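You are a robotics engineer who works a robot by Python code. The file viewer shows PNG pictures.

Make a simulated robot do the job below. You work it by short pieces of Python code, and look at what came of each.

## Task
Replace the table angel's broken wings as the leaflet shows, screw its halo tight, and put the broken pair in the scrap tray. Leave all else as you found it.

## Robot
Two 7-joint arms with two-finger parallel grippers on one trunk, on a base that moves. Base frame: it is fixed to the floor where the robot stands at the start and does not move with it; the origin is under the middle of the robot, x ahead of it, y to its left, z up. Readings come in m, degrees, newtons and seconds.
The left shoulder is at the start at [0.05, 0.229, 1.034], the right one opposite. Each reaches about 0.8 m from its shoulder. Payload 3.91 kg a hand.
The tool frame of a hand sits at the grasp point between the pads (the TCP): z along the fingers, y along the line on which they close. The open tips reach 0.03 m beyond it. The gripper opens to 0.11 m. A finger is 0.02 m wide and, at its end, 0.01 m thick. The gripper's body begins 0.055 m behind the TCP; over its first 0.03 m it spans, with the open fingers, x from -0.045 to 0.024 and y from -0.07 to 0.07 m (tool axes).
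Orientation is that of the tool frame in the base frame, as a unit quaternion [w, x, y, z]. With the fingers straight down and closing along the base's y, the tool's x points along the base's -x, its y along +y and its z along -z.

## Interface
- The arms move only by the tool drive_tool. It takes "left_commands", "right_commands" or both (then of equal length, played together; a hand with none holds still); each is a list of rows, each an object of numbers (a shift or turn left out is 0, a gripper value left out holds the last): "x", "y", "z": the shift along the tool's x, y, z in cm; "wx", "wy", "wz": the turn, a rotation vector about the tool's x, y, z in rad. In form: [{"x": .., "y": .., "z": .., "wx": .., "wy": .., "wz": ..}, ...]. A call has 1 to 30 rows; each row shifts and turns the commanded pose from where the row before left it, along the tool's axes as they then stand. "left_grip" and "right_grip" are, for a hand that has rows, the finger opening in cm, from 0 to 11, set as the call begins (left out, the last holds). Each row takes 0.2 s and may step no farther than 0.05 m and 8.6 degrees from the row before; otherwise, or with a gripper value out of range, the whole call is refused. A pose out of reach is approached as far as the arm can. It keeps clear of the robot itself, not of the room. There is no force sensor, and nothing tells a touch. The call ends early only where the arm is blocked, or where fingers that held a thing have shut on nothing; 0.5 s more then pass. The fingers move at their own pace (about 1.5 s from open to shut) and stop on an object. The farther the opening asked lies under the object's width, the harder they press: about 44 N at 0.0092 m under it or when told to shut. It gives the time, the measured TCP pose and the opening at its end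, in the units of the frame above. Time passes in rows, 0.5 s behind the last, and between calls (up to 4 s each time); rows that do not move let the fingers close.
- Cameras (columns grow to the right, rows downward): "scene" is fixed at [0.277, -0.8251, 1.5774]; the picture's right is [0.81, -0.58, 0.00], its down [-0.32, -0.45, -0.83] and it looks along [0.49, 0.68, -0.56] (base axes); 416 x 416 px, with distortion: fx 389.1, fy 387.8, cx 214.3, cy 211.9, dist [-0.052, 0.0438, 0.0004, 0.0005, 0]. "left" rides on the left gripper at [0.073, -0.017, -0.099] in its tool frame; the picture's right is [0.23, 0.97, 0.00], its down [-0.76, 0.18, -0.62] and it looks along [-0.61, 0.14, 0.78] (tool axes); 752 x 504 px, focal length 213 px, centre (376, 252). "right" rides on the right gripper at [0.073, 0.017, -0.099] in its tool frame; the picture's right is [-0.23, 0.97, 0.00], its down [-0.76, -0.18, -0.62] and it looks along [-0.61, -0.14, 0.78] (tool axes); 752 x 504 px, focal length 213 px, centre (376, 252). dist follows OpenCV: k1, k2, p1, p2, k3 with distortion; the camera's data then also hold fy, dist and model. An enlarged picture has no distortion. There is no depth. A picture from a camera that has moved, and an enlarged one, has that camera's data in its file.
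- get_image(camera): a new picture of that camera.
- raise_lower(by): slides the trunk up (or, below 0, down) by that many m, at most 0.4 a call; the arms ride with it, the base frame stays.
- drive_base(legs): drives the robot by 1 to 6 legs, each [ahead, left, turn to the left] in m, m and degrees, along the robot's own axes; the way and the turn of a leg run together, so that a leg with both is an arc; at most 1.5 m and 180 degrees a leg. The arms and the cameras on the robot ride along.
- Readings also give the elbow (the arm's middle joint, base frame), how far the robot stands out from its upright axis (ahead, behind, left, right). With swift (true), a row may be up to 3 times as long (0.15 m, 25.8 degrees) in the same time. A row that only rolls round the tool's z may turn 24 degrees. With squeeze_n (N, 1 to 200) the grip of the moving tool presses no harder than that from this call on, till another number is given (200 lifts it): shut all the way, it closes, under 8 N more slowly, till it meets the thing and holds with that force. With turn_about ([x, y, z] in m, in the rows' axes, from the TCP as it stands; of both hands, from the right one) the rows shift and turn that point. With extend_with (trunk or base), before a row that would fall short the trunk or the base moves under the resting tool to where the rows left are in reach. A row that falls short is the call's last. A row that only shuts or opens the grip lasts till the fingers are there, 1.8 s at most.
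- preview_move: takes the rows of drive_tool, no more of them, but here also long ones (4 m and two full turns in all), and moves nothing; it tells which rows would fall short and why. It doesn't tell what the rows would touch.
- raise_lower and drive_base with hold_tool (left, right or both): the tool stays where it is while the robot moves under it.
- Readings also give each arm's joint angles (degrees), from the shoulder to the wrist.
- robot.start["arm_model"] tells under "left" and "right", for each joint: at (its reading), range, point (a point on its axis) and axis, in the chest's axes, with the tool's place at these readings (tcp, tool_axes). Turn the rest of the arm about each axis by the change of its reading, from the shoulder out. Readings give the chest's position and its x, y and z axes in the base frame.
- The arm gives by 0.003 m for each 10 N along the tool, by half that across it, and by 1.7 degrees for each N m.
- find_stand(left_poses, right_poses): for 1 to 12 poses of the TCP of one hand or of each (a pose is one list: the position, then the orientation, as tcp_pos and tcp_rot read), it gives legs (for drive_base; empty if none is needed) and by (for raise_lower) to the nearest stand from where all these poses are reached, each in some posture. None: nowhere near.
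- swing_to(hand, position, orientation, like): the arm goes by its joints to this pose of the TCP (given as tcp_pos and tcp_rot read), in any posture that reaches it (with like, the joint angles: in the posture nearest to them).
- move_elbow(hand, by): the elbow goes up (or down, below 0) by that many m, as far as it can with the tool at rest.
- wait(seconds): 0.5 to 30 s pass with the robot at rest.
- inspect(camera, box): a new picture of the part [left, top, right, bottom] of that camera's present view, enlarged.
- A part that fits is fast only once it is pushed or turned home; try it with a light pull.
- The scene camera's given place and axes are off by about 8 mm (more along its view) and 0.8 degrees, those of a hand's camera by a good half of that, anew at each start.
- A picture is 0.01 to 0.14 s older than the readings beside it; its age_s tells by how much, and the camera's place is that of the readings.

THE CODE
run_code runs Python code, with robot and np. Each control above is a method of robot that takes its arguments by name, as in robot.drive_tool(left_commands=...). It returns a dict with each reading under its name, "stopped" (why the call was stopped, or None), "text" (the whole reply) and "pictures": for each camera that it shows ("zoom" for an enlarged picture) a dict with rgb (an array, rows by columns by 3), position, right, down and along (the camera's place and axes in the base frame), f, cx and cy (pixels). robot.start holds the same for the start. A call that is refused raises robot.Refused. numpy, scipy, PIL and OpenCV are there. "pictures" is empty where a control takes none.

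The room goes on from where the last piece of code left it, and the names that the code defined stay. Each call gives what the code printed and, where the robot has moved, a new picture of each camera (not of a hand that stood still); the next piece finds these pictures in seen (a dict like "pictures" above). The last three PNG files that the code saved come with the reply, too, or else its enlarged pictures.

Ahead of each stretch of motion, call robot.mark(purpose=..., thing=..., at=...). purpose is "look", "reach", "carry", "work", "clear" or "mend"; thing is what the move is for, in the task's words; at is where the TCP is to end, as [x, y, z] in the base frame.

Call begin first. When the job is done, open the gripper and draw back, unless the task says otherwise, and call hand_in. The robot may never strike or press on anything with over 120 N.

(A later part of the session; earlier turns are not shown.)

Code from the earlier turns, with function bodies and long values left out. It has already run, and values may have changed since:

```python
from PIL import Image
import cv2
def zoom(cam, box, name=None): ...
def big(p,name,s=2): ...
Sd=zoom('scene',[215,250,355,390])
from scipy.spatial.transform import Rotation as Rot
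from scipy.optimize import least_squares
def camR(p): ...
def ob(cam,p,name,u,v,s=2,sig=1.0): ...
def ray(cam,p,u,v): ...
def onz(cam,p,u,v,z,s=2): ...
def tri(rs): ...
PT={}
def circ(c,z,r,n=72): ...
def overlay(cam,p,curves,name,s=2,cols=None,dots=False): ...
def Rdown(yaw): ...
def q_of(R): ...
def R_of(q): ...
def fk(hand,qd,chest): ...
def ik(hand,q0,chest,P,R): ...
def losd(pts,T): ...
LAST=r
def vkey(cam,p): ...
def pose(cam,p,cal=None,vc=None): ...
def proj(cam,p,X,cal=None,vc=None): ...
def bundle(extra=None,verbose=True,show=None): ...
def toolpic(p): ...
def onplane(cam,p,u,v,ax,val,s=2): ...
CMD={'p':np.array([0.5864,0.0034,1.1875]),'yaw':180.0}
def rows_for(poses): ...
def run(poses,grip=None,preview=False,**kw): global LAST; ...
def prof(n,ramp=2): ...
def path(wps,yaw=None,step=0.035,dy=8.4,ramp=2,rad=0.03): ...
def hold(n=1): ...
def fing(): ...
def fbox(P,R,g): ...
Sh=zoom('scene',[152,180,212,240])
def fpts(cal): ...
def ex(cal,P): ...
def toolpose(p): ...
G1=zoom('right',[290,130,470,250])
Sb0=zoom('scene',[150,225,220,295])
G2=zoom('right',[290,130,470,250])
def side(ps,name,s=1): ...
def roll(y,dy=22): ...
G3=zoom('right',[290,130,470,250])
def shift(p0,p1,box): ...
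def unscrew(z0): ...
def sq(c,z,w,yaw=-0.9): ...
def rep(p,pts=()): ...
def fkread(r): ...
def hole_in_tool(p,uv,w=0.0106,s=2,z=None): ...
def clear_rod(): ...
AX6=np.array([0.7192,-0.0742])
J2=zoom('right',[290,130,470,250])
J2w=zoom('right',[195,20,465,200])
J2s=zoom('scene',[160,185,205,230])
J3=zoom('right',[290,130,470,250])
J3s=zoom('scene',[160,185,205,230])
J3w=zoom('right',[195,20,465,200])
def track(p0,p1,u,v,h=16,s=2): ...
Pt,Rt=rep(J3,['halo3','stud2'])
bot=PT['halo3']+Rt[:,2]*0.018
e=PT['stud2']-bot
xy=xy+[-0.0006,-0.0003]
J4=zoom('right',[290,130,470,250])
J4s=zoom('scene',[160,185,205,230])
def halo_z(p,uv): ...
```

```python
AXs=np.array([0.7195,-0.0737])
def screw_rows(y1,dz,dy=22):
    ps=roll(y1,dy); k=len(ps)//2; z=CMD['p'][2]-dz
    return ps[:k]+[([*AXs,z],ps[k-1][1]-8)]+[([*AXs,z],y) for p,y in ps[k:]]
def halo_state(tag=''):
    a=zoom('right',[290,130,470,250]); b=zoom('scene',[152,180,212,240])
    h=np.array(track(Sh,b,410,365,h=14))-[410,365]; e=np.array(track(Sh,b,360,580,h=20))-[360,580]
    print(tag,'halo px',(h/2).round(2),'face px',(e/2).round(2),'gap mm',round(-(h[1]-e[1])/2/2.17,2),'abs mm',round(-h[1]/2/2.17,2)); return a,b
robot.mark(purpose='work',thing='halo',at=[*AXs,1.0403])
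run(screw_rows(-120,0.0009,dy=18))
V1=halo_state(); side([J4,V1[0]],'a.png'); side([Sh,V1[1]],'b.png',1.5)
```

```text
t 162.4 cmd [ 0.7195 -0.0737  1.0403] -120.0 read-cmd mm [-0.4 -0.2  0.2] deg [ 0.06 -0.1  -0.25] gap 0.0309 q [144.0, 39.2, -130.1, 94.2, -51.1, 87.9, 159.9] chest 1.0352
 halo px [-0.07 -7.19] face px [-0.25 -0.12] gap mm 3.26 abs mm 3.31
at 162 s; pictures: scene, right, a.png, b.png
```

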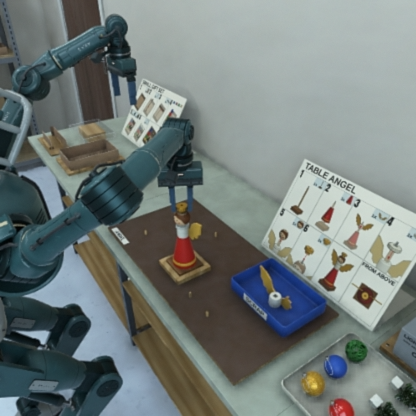

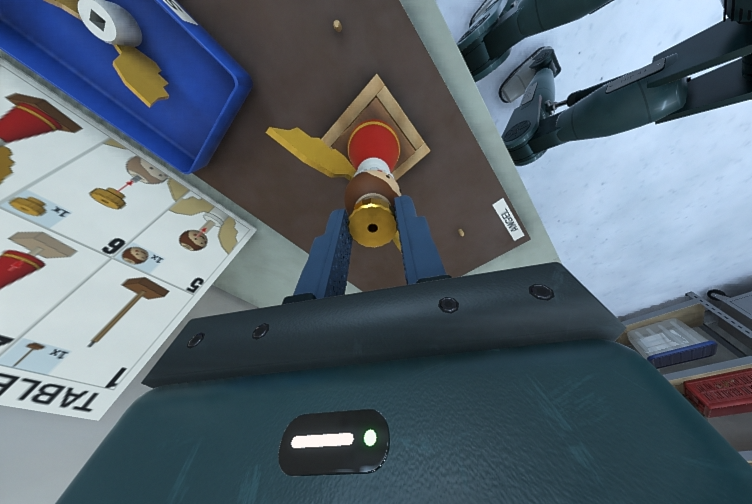

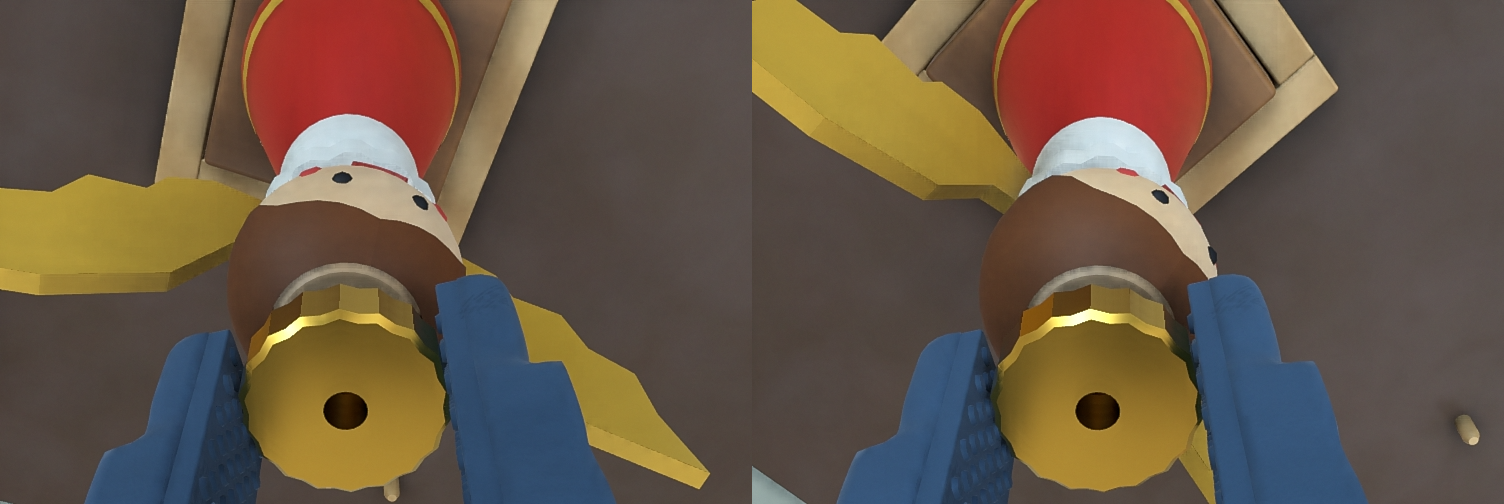

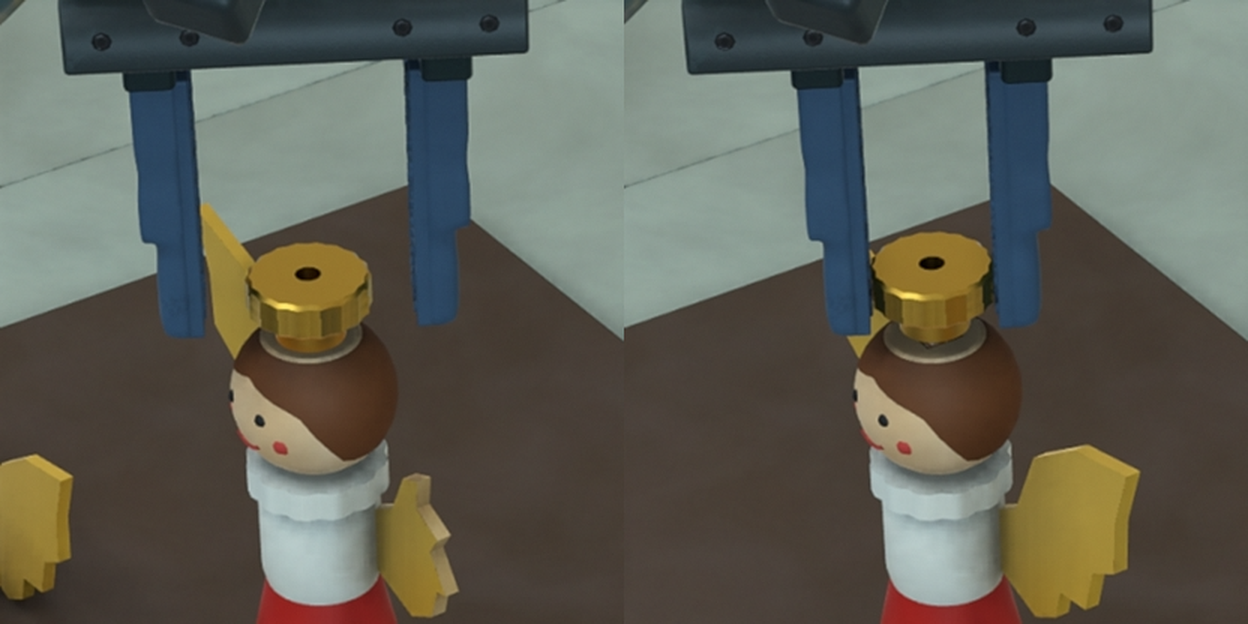

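```python
Vs=[]
for i in range(3):
    robot.mark(purpose='work',thing='halo',at=[*AXs,float(CMD['p'][2]-0.0009)])
    run(hold(1),grip=4.2)
    run(roll(200))
    run(hold(1),grip=0,squeeze_n=25)
    run(screw_rows(-120,0.0009))
    Vs.append(halo_state(i))
side([V1[0],Vs[-1][0]],'a.png'); side([Sh,Vs[-1][1]],'b.png',1.5)
```

```text
t 163.0 cmd [ 0.7195 -0.0737  1.0403] -120.0 read-cmd mm [-0.8 -1.2 -0.9] deg [ 0.06 -0.1  -0.25] gap 0.0418 q [143.9, 39.2, -130.2, 94.3, -51.2, 87.8, 160.0] chest 1.0352
t 166.6 cmd [ 0.7195 -0.0737  1.0403] 200.0 read-cmd mm [-0.3 -1.6 -0.8] deg [ 0.21  0.15 -0.19] gap 0.0418 q [115.9, 46.7, -89.6, 94.0, -70.1, 107.5, -149.4] chest 1.0348
t 167.8 cmd [ 0.7195 -0.0737  1.0403] 200.0 read-cmd mm [-0.6 -1.1 -0.8] deg [ 0.11  0.02 -0.19] gap 0.0312 q [115.9, 46.7, -89.5, 94.2, -70.1, 107.5, -149.3] chest 1.0348
t 171.6 cmd [ 0.7195 -0.0737  1.0394] -120.0 read-cmd mm [-0.1 -1.5  0. ] deg [ 0.    0.   -0.25] gap 0.0312 q [143.0, 39.7, -128.8, 94.4, -52.2, 88.5, 160.7] chest 1.0353
0 halo px [-0.12 -4.83] face px [-0.69  0.23] gap mm 2.33 abs mm 2.23
t 172.2 cmd [ 0.7195 -0.0737  1.0394] -120.0 read-cmd mm [ 0.  -1.6  0. ] deg [ 0.    0.   -0.16] gap 0.0421 q [142.9, 39.8, -128.7, 94.4, -52.2, 88.5, 160.5] chest 1.0353
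t 175.8 cmd [ 0.7195 -0.0737  1.0394] 200.0 read-cmd mm [-0.1 -1.6 -0.1] deg [0.   0.   0.15] gap 0.0421 q [117.5, 46.8, -92.1, 94.5, -69.3, 106.2, -150.0] chest 1.0354
t 176.9 cmd [ 0.7195 -0.0737  1.0394] 200.0 read-cmd mm [-0.1 -1.4 -0.1] deg [-0.13  0.09 -0.19] gap 0.0309 q [117.5, 46.8, -92.1, 94.5, -69.3, 106.2, -149.6] chest 1.0354
t 180.7 cmd [ 0.7195 -0.0737  1.0385] -120.0 read-cmd mm [-1.3 -0.6 -0.1] deg [ 0.21 -0.14 -0.25] gap 0.0304 q [143.8, 39.7, -130.0, 94.8, -51.6, 87.5, 160.2] chest 1.0329
1 halo px [-0.29 -2.3 ] face px [-1.    0.76] gap mm 1.41 abs mm 1.06
t 181.3 cmd [ 0.7195 -0.0737  1.0385] -120.0 read-cmd mm [-1.3 -1.3 -1. ] deg [-0.11  0.2  -0.25] gap 0.0414 q [143.6, 39.3, -130.1, 94.7, -51.6, 87.8, 160.2] chest 1.0329
t 185.0 cmd [ 0.7195 -0.0737  1.0385] 200.0 read-cmd mm [-0.2 -2.1  0.3] deg [ 0.    0.   -0.08] gap 0.0414 q [115.2, 46.8, -88.9, 94.3, -70.7, 107.7, -149.3] chest 1.0326
t 186.1 cmd [ 0.7195 -0.0737  1.0385] 200.0 read-cmd mm [-0.3 -1.9  0.3] deg [ 0.11  0.02 -0.08] gap 0.0304 q [115.2, 46.8, -88.9, 94.4, -70.6, 107.7, -149.2] chest 1.0326
t 189.9 cmd [ 0.7195 -0.0737  1.0376] -120.0 read-cmd mm [-1.2 -0.7 -0.5] deg [ 0.07 -0.36 -0.25] gap 0.0304 q [143.6, 39.7, -129.8, 95.0, -51.9, 87.6, 160.4] chest 1.0326
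2 halo px [-1.26 -0.26] face px [-1.74  0.85] gap mm 0.51 abs mm 0.12
at 190 s; pictures: scene, right, a.png, b.png
```

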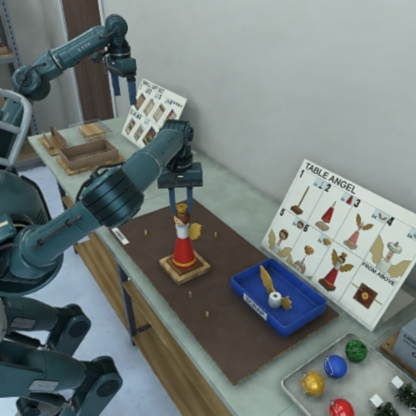

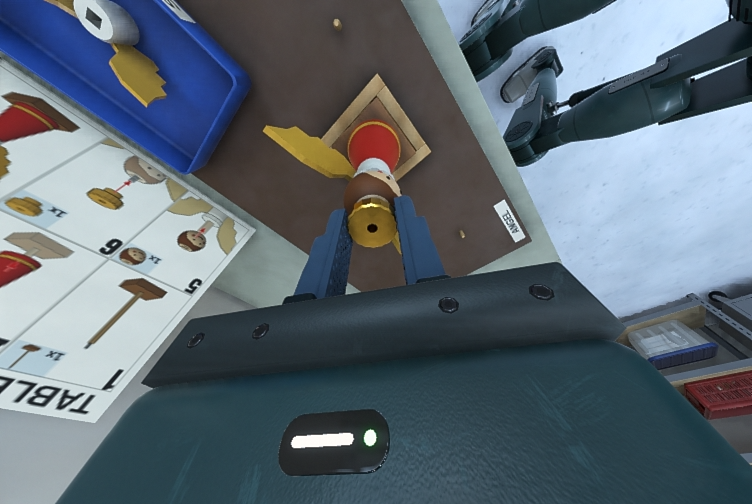

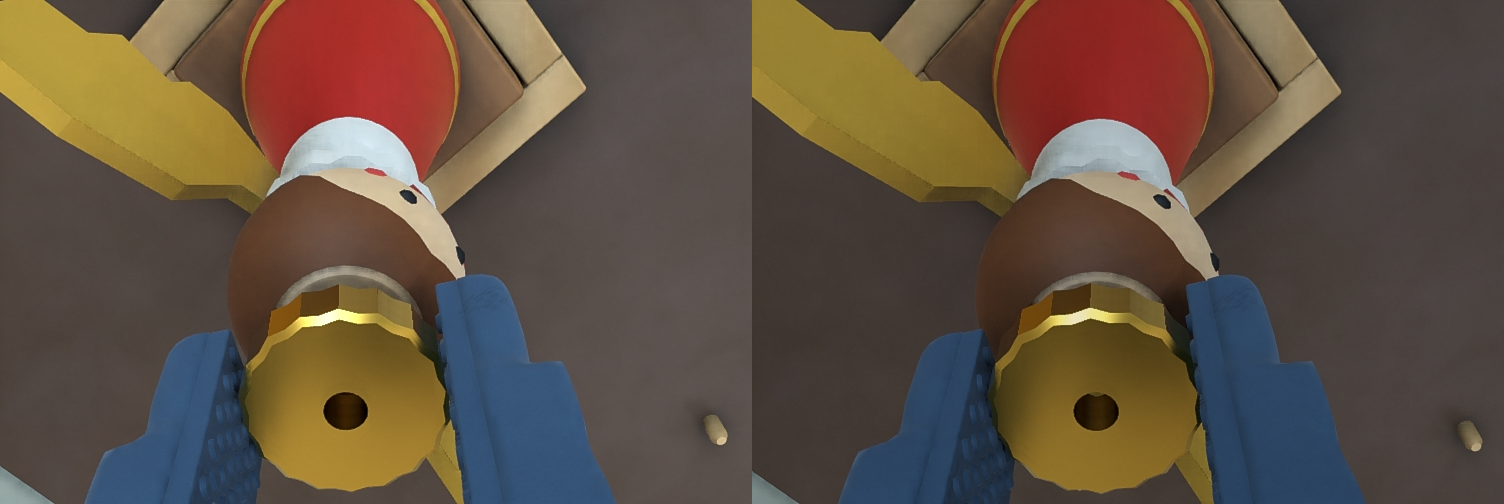

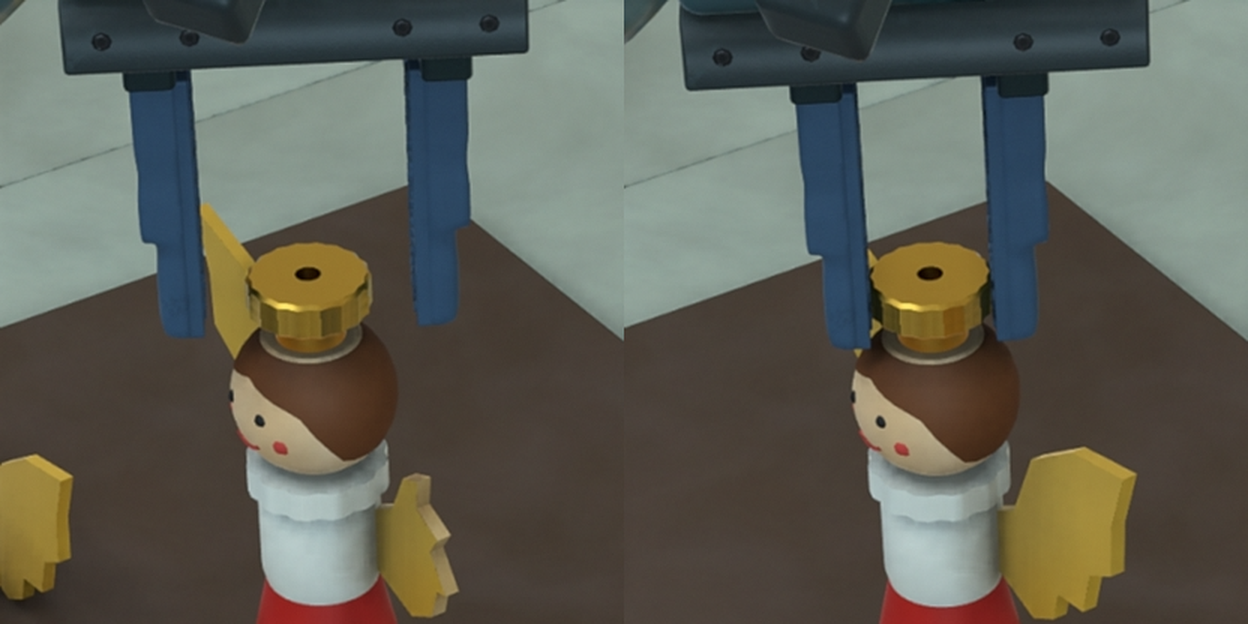

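```python
def knurl(p):
    rgb=p['rgb'].astype(np.float32); g=rgb.sum(2)
    m=(g[380:445,310:382]<0.62*np.median(g[380:445,310:382])).astype(np.uint8)
    cs,_=cv2.findContours(m,cv2.RETR_EXTERNAL,cv2.CHAIN_APPROX_NONE); pts=np.vstack([c for c in cs if len(c)>20])[:,0]
    u=310+(pts[:,0].min()+pts[:,0].max()+1)/2; v=380+pts[:,1].max()+1-18.7
    tp=toolpic(p); c=onplane('right',tp,u,v,0,0.0,1)
    th=np.radians(np.arange(140,240,0.5)); rr=np.arange(0.0125,0.0175,0.00005)
    X=np.stack([c[0]+np.outer(np.cos(th),rr),c[1]+np.outer(np.sin(th),rr),np.full((len(th),len(rr)),c[2])],-1)
    uv=(proj('right',tp,X)-0.5).astype(np.float32); I=cv2.remap(rgb,uv[...,0],uv[...,1],cv2.INTER_LINEAR,borderMode=cv2.BORDER_REPLICATE)
    G=np.linalg.norm(np.gradient(cv2.GaussianBlur(I,(0,0),1.5),axis=1),axis=2); r=rr[G.argmax(1)]
    A=np.c_[np.ones_like(th),np.cos(th),np.sin(th),np.cos(18*th),np.sin(18*th)]
    k=least_squares(lambda x:(A@x-r)*1e3,np.linalg.lstsq(A,r,rcond=None)[0],loss='soft_l1',f_scale=0.05,x_scale=1e-3).x
    return round(np.degrees(np.arctan2(k[4],k[3]))/18,2),round(np.hypot(k[3],k[4])*1e3,2)
print([knurl(p) for p in (G1,G2,G3,J4,V1[0],Vs[0][0],Vs[1][0],Vs[2][0])])
AXs=np.array([0.7198,-0.0733])
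robot.mark(purpose='work',thing='halo',at=[*AXs,1.037])
run([([*AXs,CMD['p'][2]],-120)],grip=4.2)
run(roll(140))
run(hold(1),grip=0,squeeze_n=25)
Z0=zoom('right',[290,130,470,250]); print(knurl(Z0))
run(screw_rows(10,0.0005,dy=18))
Z1=zoom('right',[290,130,470,250]); print(knurl(Z1)); side([Z0,Z1],'a.png')
```

```text
[(np.float64(-9.18), np.float64(0.22)), (np.float64(-8.89), np.float64(0.24)), (np.float64(9.99), np.float64(0.22)), (np.float64(-9.89), np.float64(0.22)), (np.float64(9.94), np.float64(0.21)), (np.float64(-9.93), np.float64(0.27)), (np.float64(-9.74), np.float64(0.26)), (np.float64(-9.49), np.float64(0.24))]
t 190.4 cmd [ 0.7198 -0.0733  1.0376] -120 read-cmd mm [-0.2 -2.  -1.3] deg [ 0.11 -0.2  -0.25] gap 0.0424 q [143.5, 39.7, -129.8, 94.8, -51.9, 87.6, 160.3] chest 1.0327
t 193.5 cmd [ 0.7198 -0.0733  1.0376] 140.0 read-cmd mm [ 0.6 -1.4  0.5] deg [0.25 0.03 0.01] gap 0.0424 q [119.1, 46.8, -94.2, 94.4, -68.4, 105.1, -90.2] chest 1.0337
t 194.2 cmd [ 0.7198 -0.0733  1.0376] 140.0 read-cmd mm [-0.9 -0.8  0.7] deg [ 0.22 -0.08  0.01] gap 0.031 q [119.0, 46.9, -94.2, 94.5, -68.5, 105.0, -90.4] chest 1.0337
(np.float64(-9.57), np.float64(0.26))
t 196.6 cmd [ 0.7198 -0.0733  1.0371] 10.0 read-cmd mm [-0.2 -1.3  1. ] deg [ 0.    0.   -0.13] gap 0.0307 q [130.4, 45.0, -110.3, 94.7, -61.8, 97.4, 36.6] chest 1.0338
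(np.float64(-9.26), np.float64(0.23))
at 197 s; pictures: scene, right, a.png
```

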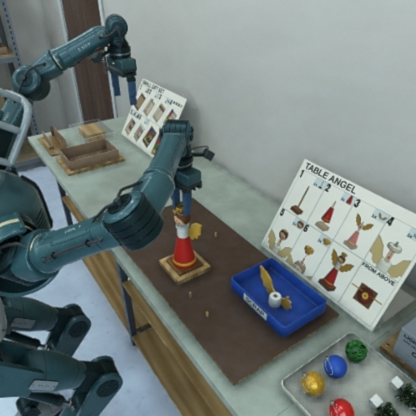

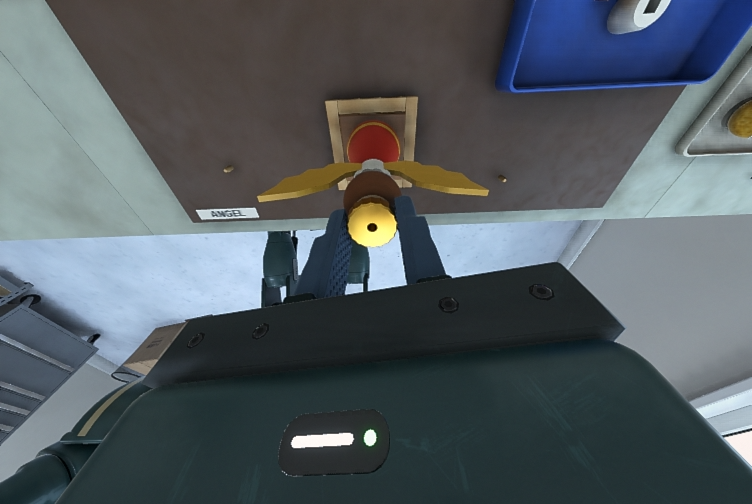

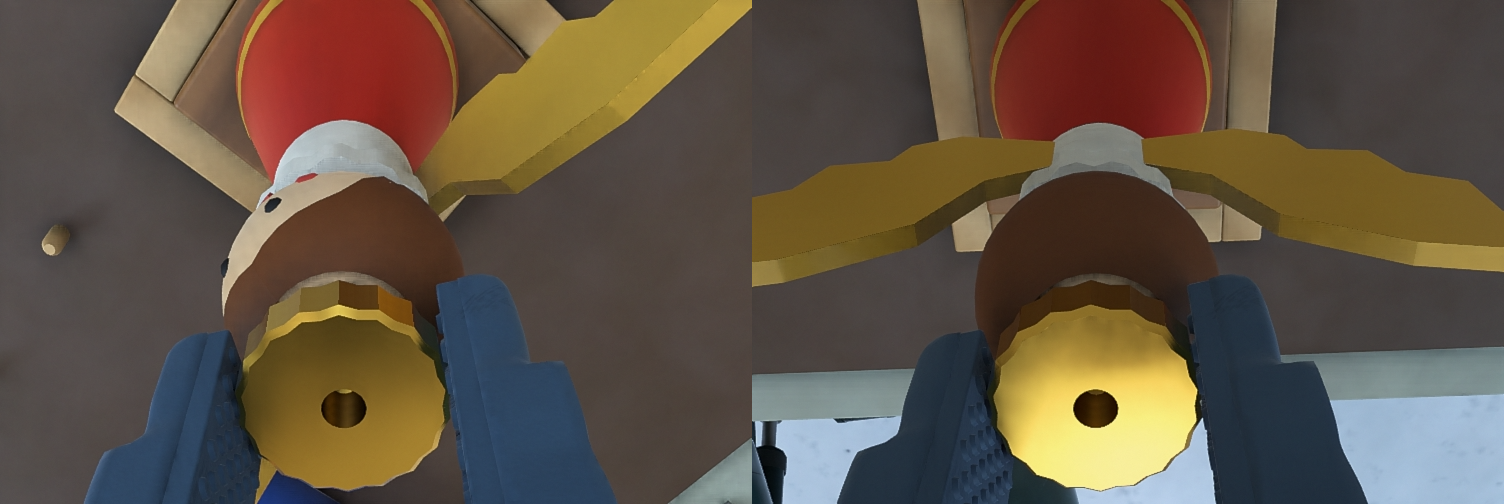

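```python
def lag(): return np.degrees(Rot.from_matrix(R_of(LAST['right_tcp_rot'])@Rdown(CMD['yaw']).T).as_rotvec())[2]
k0=knurl(Z1)[0]; Zs=[]
while CMD['yaw']>-105:
    y=CMD['yaw']; run([(CMD['p'].copy(),y-7.5),(CMD['p'].copy(),y-15)])
    z=zoom('right',[290,130,470,250]); Zs.append(z); k=knurl(z); sl=(k[0]-k0+10)%20-10; print('   lag',round(lag(),2),'slip',round(sl,2),k)
    if lag()>0.6 or abs(sl)>1.5: break
side([Z1,Zs[-1]],'a.png'); b=zoom('scene',[152,180,212,240]); side([Sh,b],'b.png',1.5); side([Sb0,zoom('scene',[150,225,220,295])],'c.png',1.5)
```

```text
t 197.6 cmd [ 0.7198 -0.0733  1.0371] -5.0 read-cmd mm [ 0.  -1.8  1.1] deg [0.   0.11 0.07] gap 0.0307 q [131.3, 44.9, -111.6, 94.6, -61.1, 96.8, 50.9] chest 1.0339
   lag 0.07 slip 0.35 (np.float64(-8.91), np.float64(0.25))
t 198.4 cmd [ 0.7198 -0.0733  1.0371] -20.0 read-cmd mm [-0.7 -1.2  0.2] deg [ 0.11 -0.02  0.08] gap 0.0307 q [132.4, 44.7, -113.0, 94.8, -60.5, 96.1, 65.5] chest 1.0339
   lag 0.08 slip -0.45 (np.float64(-9.71), np.float64(0.25))
t 199.1 cmd [ 0.7198 -0.0733  1.0371] -35.0 read-cmd mm [-0.3  0.  -0.3] deg [0.  0.  0.2] gap 0.0309 q [134.5, 43.7, -116.1, 94.5, -59.0, 94.7, 79.6] chest 1.0333
   lag 0.2 slip -0.73 (np.float64(-9.99), np.float64(0.23))
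t 199.8 cmd [ 0.7198 -0.0733  1.0371] -50.0 read-cmd mm [ 0.4 -0.6 -0.5] deg [0.  0.  0.2] gap 0.0305 q [135.5, 43.4, -117.7, 94.5, -58.2, 93.8, 93.9] chest 1.0333
   lag 0.2 slip 2.94 (np.float64(-6.32), np.float64(0.24))
at 200 s; pictures: scene, right, a.png, b.png, c.png
```

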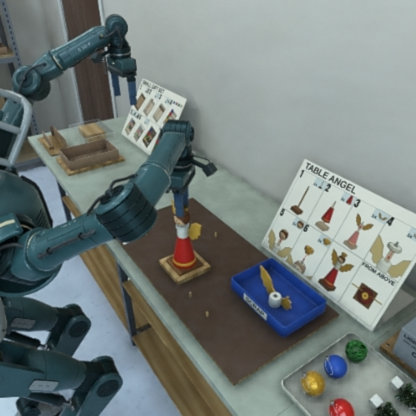

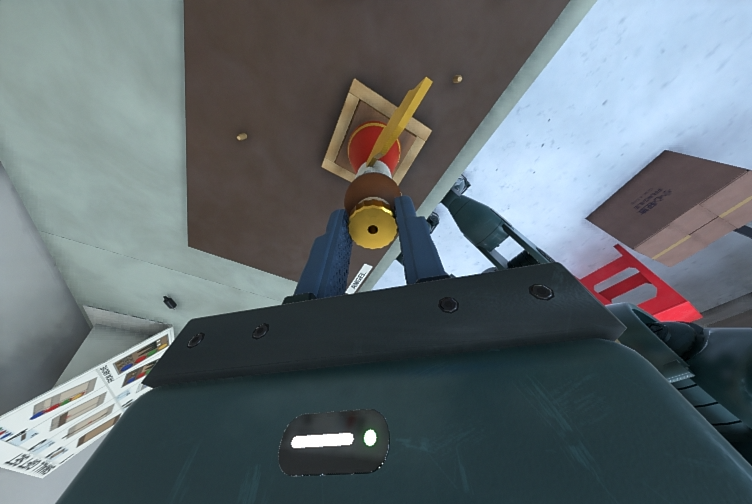

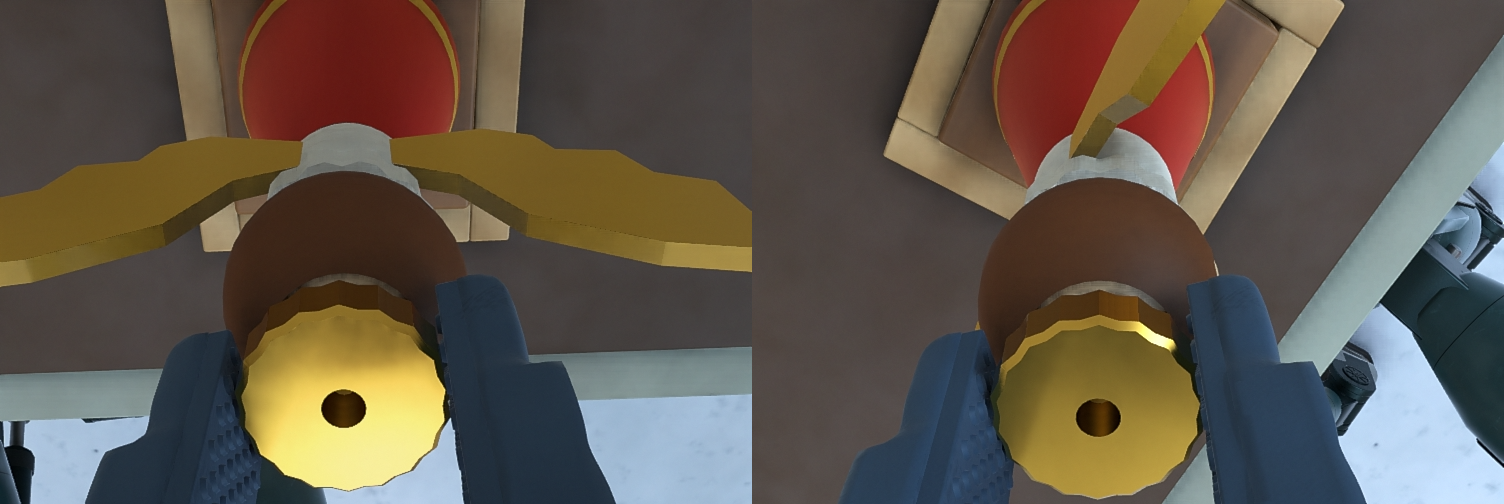

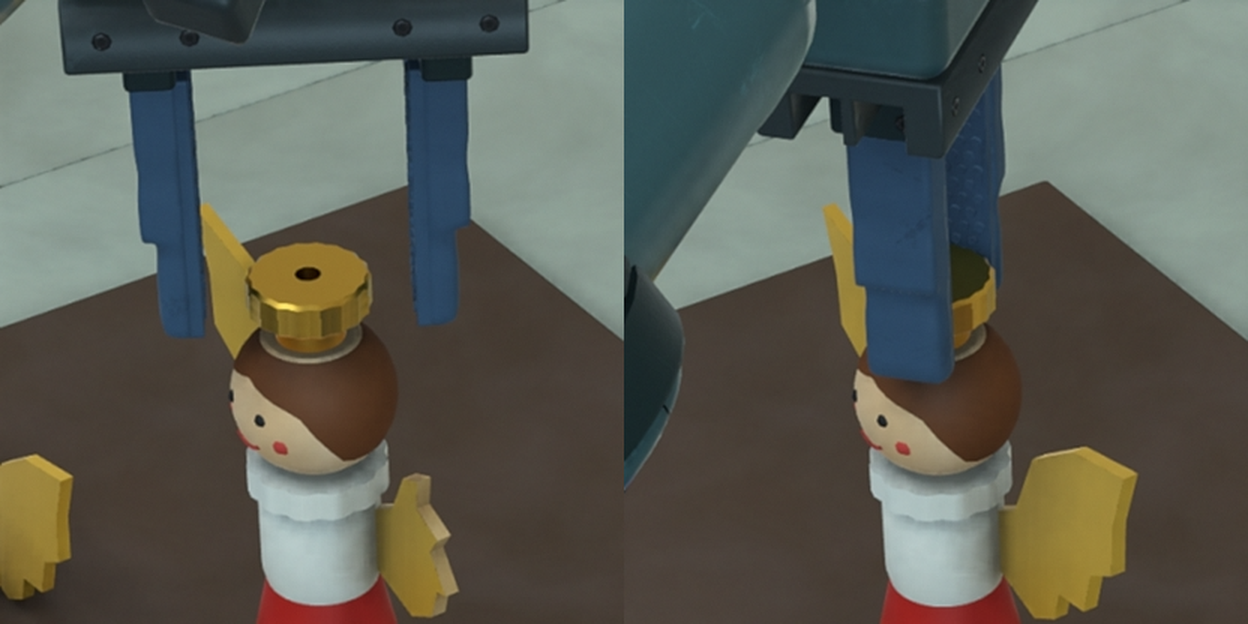

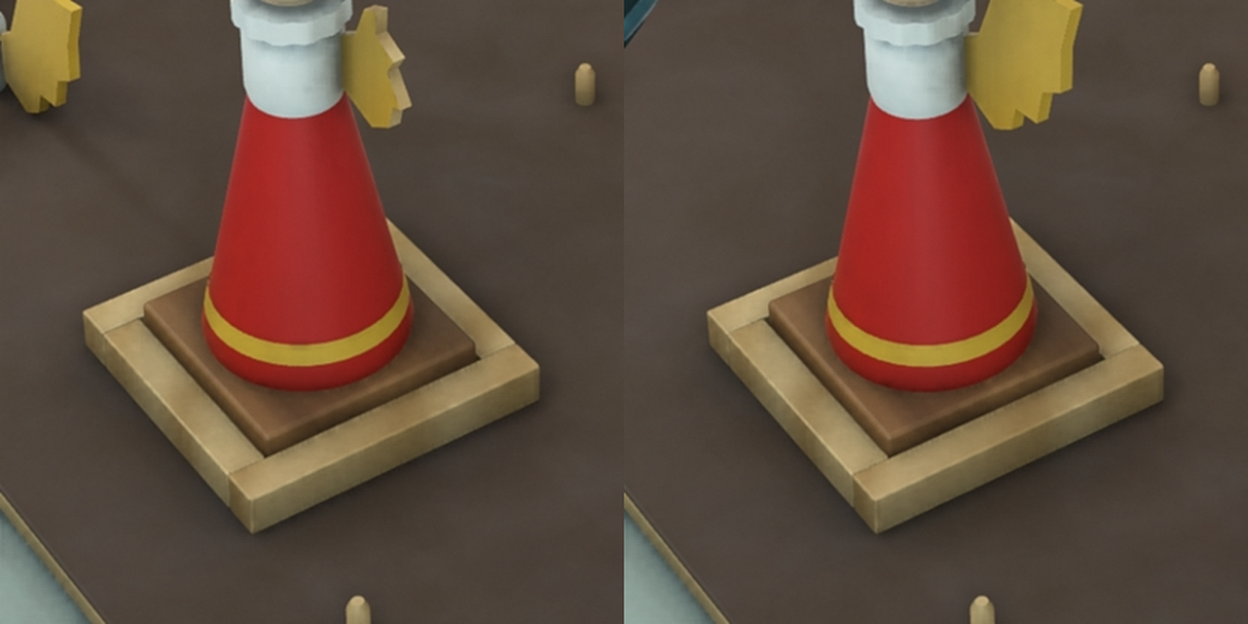

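```python
def crop(p,b=(215,255,480,504)): return p['rgb'][b[1]:b[3],b[0]:b[2]]
im=np.vstack([np.hstack([crop(p) for p in [G1,Z1,Zs[0]]]),np.hstack([crop(p) for p in Zs[1:4]])]); Image.fromarray(im).resize((im.shape[1]*2,im.shape[0]*2),Image.LANCZOS).save('a.png')
hb_=(315,380,378,445)
im=np.hstack([crop(p,hb_) for p in [G1,G2,Vs[2][0],Z1,Zs[2],Zs[3]]]); Image.fromarray(im).resize((im.shape[1]*4,im.shape[0]*4),Image.LANCZOS).save('b.png')
```

```text
at 200 s; pictures: a.png, b.png
```

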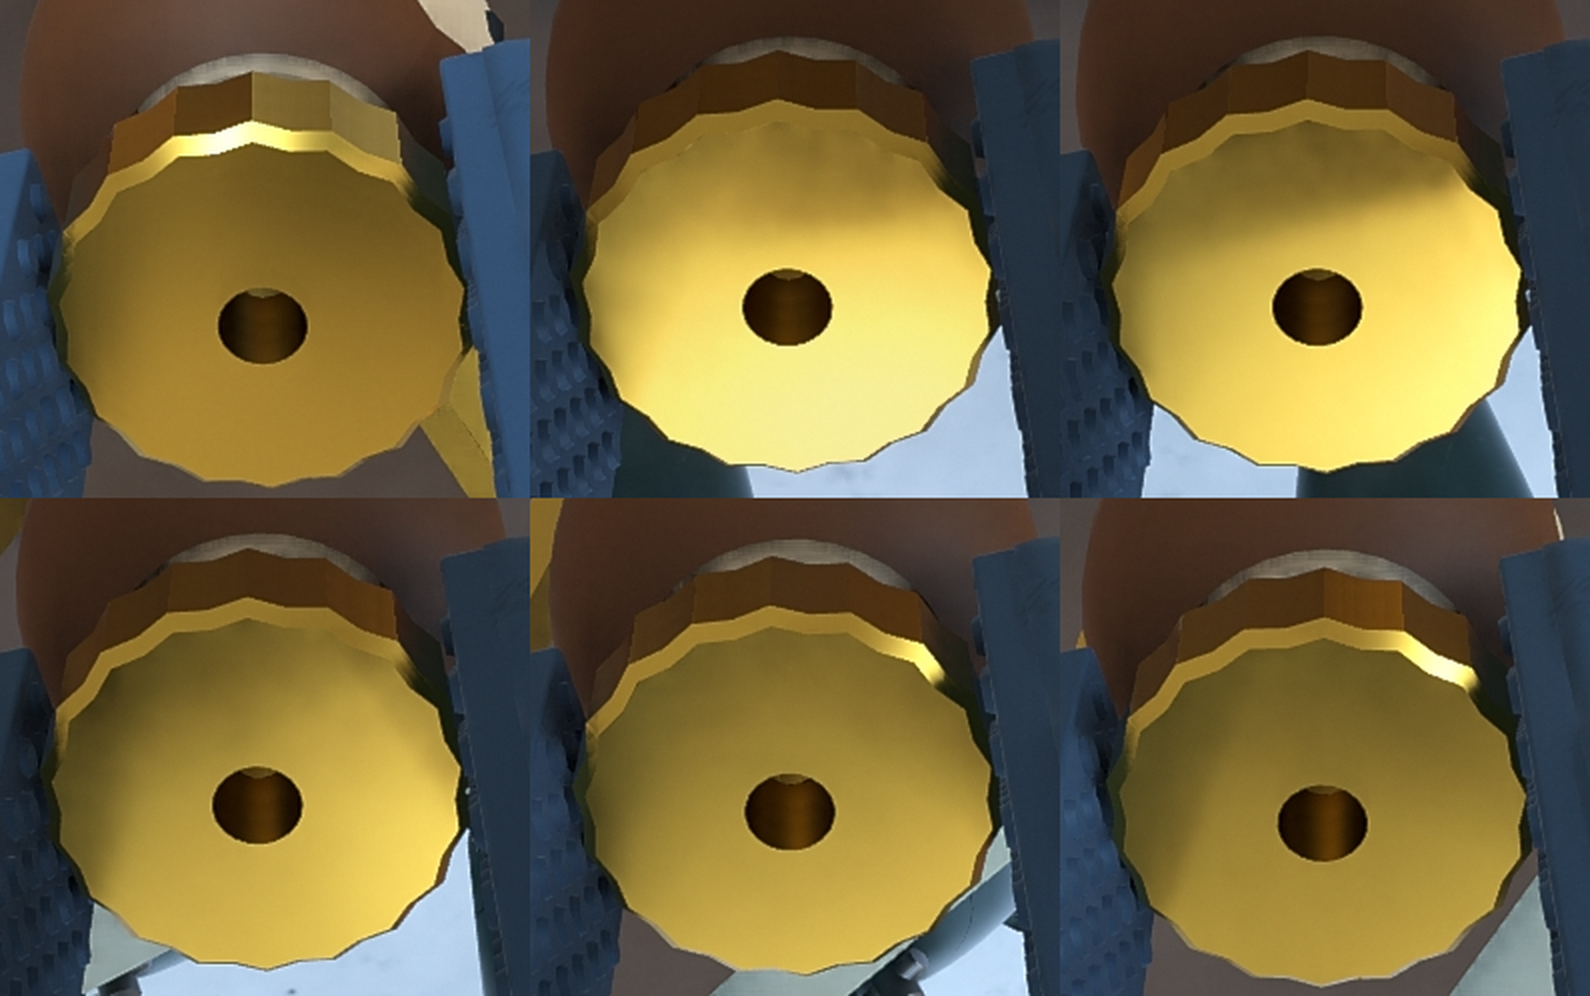

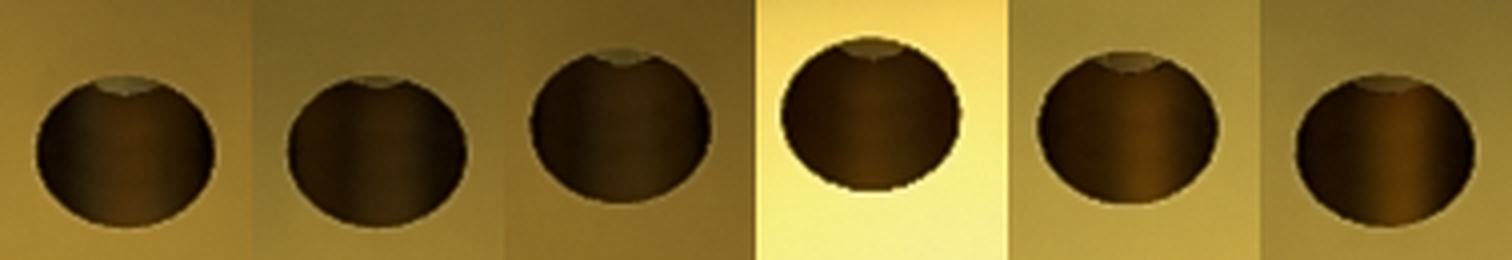

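```python
y=CMD['yaw']; p=CMD['p'].copy()
run([(p,y),(p,y),(p,y-4),(p,y-8)],grip=0,squeeze_n=32)
Z2=zoom('right',[290,130,470,250]); print(knurl(Z2),lag())
im=np.hstack([crop(p) for p in [Zs[-1],Z2]]); Image.fromarray(im).resize((im.shape[1]*3,im.shape[0]*3),Image.LANCZOS).save('a.png')
```

```text
t 200.9 cmd [ 0.7198 -0.0733  1.0371] -58.0 read-cmd mm [-0.1 -0.3 -0.6] deg [ 0.04 -0.16  0.46] gap 0.0305 q [136.2, 43.2, -118.6, 94.7, -57.9, 93.3, 101.6] chest 1.0334
(np.float64(-9.71), np.float64(0.24)) 0.4587885457033227
at 201 s; pictures: scene, right, a.png
```

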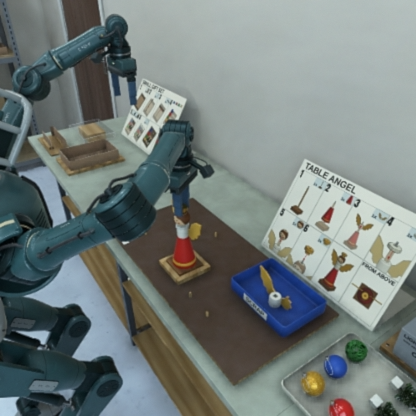

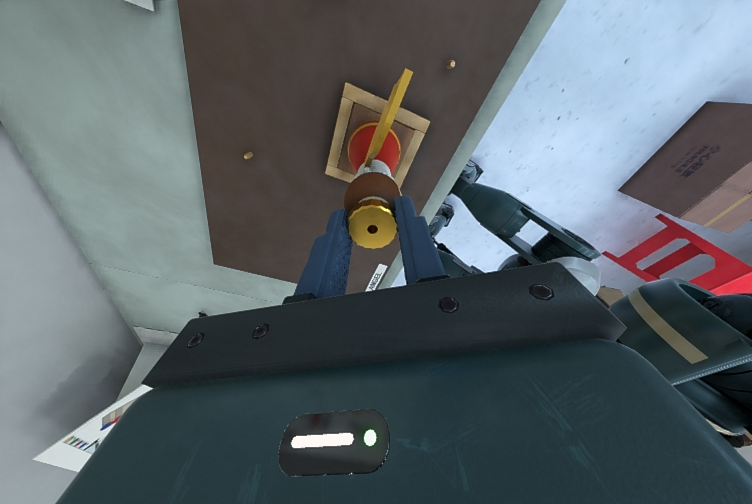

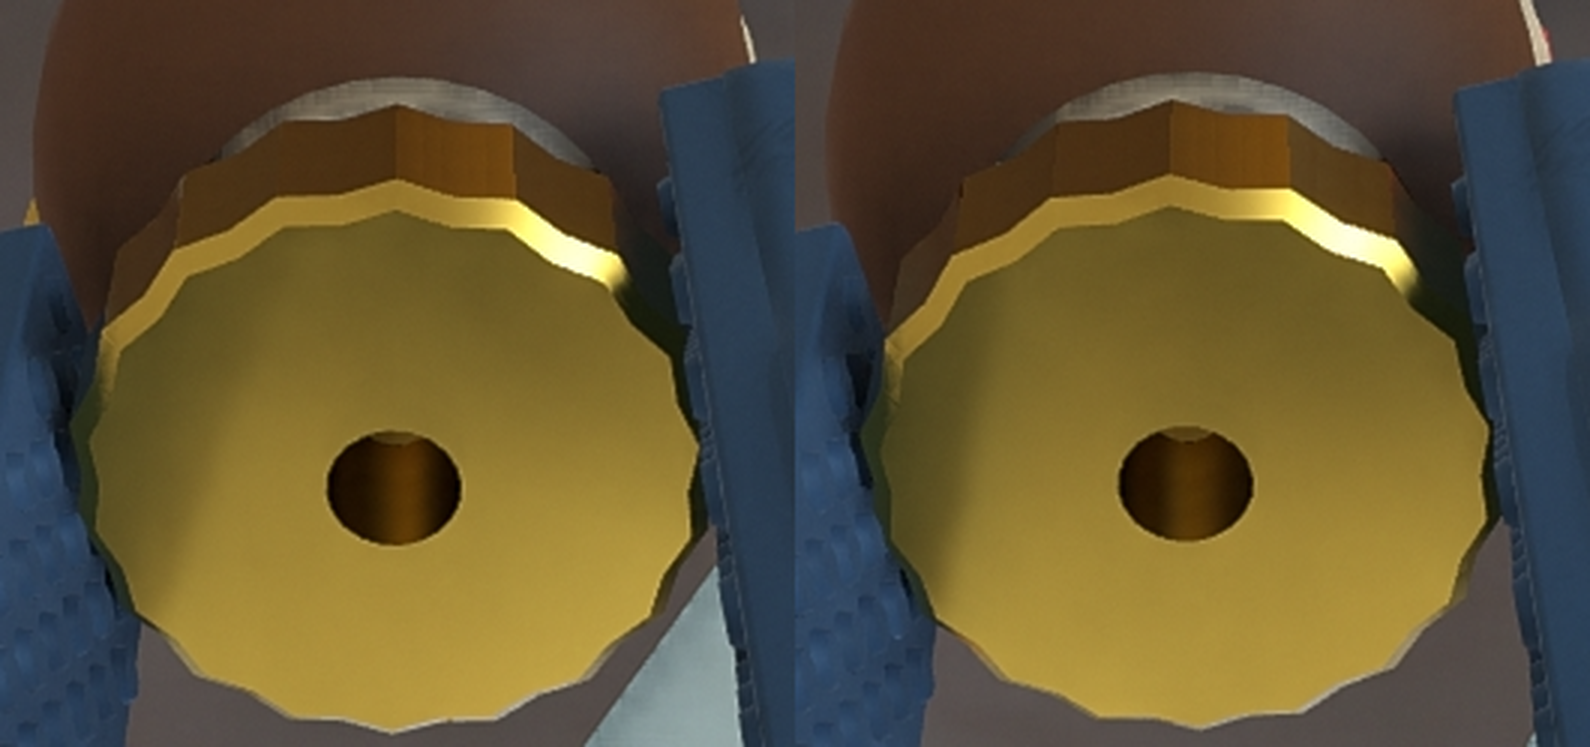

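```python
end=[0.62,-0.03,1.16]
robot.mark(purpose='clear',thing='halo',at=end)
run(hold(1),grip=7.0)
run(path([[*AXs,1.11],end],rad=0.04,ramp=2))
f1=zoom('scene',[152,180,212,240]); side([Sh,f1],'a.png',2); halo_state()
big(zoom('scene',[100,165,345,410]),'b.png')
big(zoom('scene',[135,190,230,285]),'c.png')
print('tray moved px',shift(Sd,zoom('scene',[215,250,355,390]),(80,120,160,215)))
```

```text
t 201.6 cmd [ 0.7198 -0.0733  1.0371] -58.0 read-cmd mm [-0.3 -1.  -1.1] deg [ 0.04 -0.16 -0.05] gap 0.0694 q [136.2, 43.2, -118.7, 94.7, -57.8, 93.3, 102.1] chest 1.0334
t 203.7 cmd [ 0.62 -0.03  1.16] -58.0 read-cmd mm [ 0.4  0.  -0.4] deg [ 0.04 -0.16 -0.05] gap 0.0694 q [152.4, 39.8, -111.8, 96.2, -42.0, 106.1, 112.2] chest 1.0337
 halo px [0.08 0.08] face px [-0.83  0.27] gap mm 0.09 abs mm -0.04
tray moved px (array([-0.02,  0.01], dtype=float32), 0.986)
at 204 s; pictures: scene, right, a.png, b.png, c.png
```

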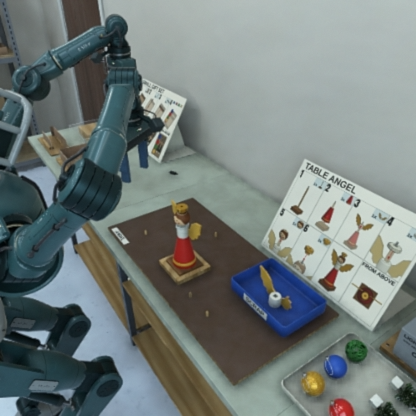

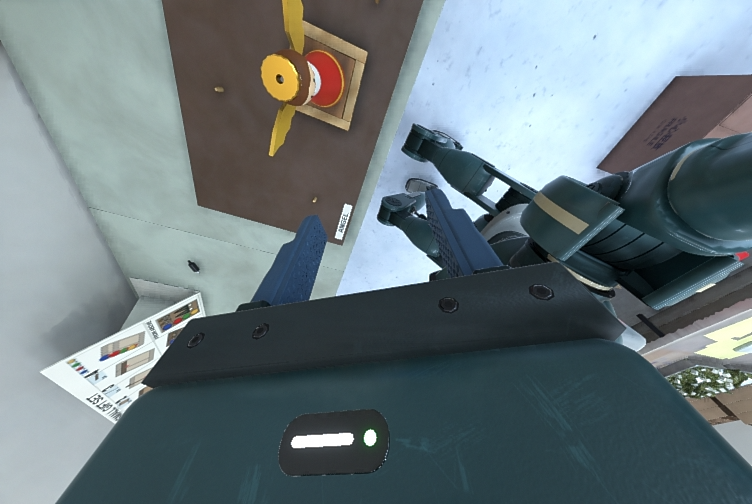

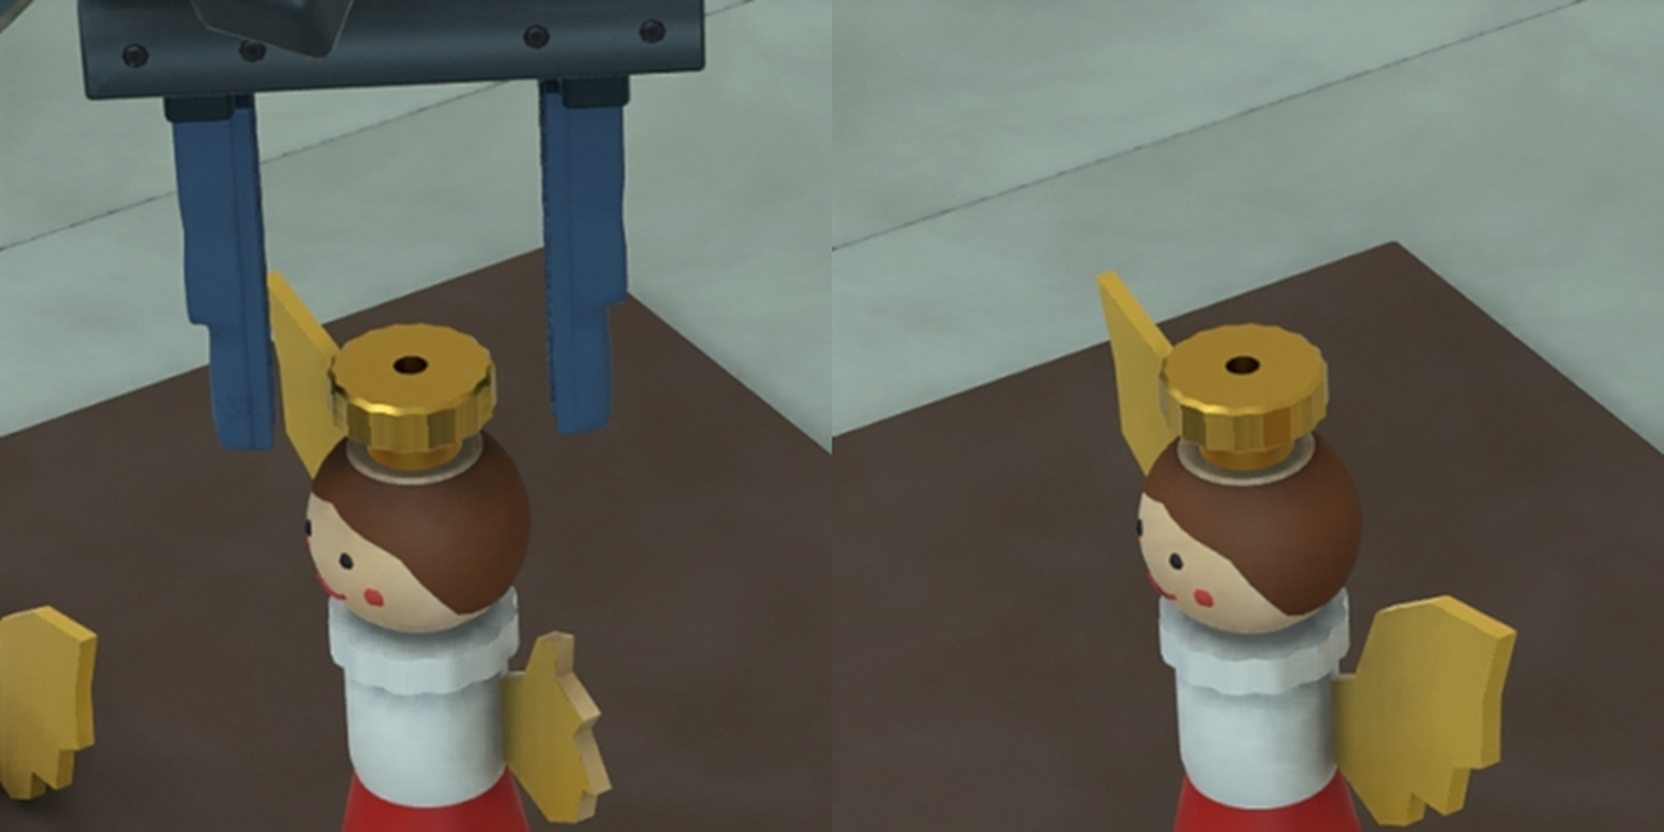

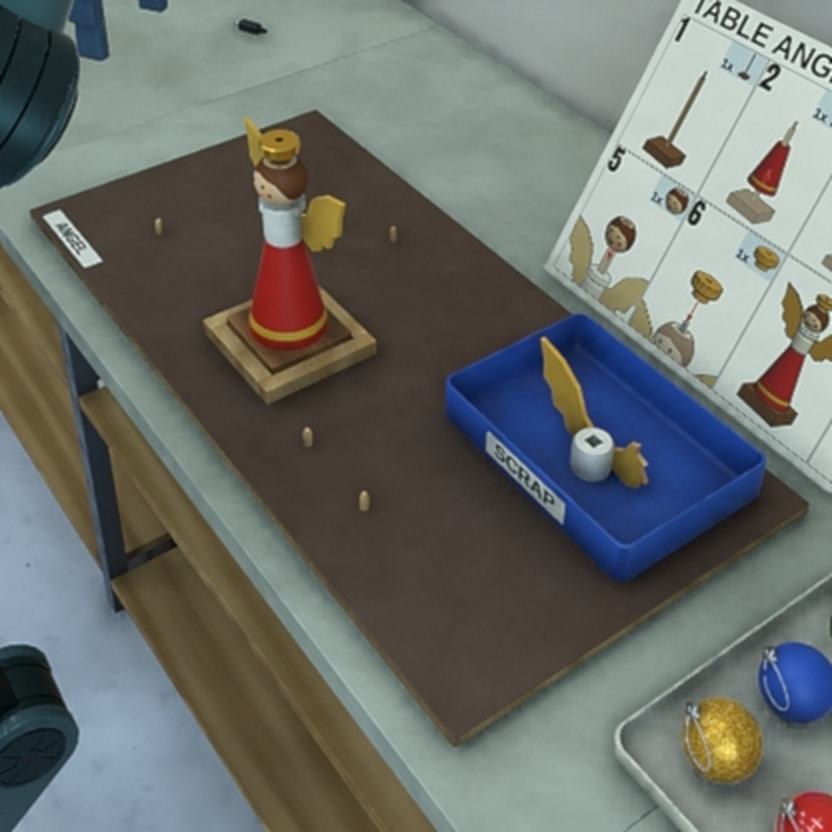

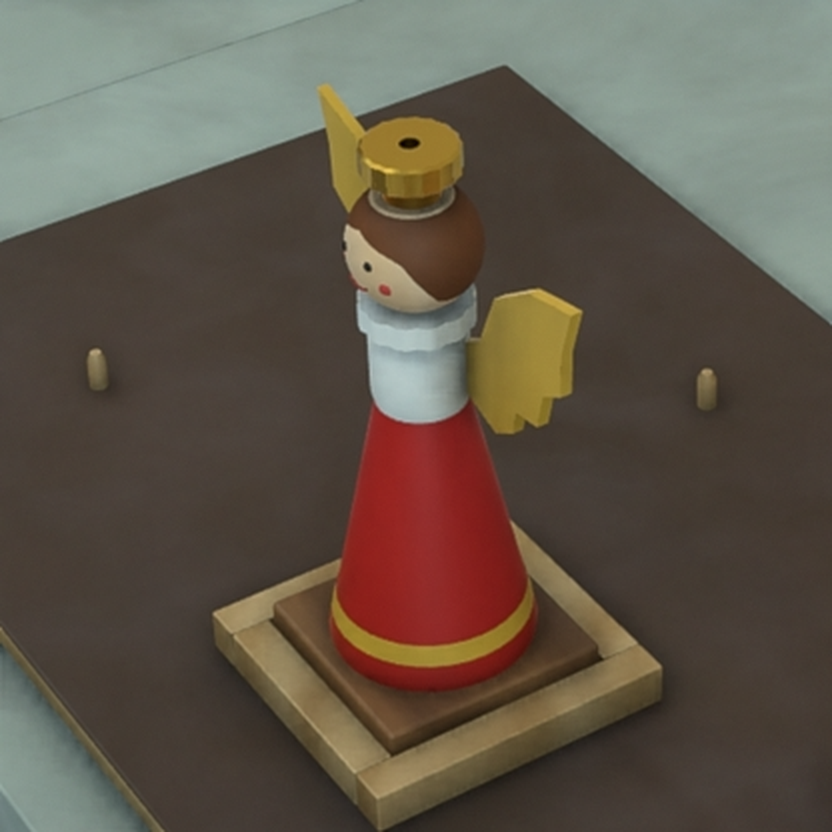

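Request:
hand_in()

```text
Handed in.
```

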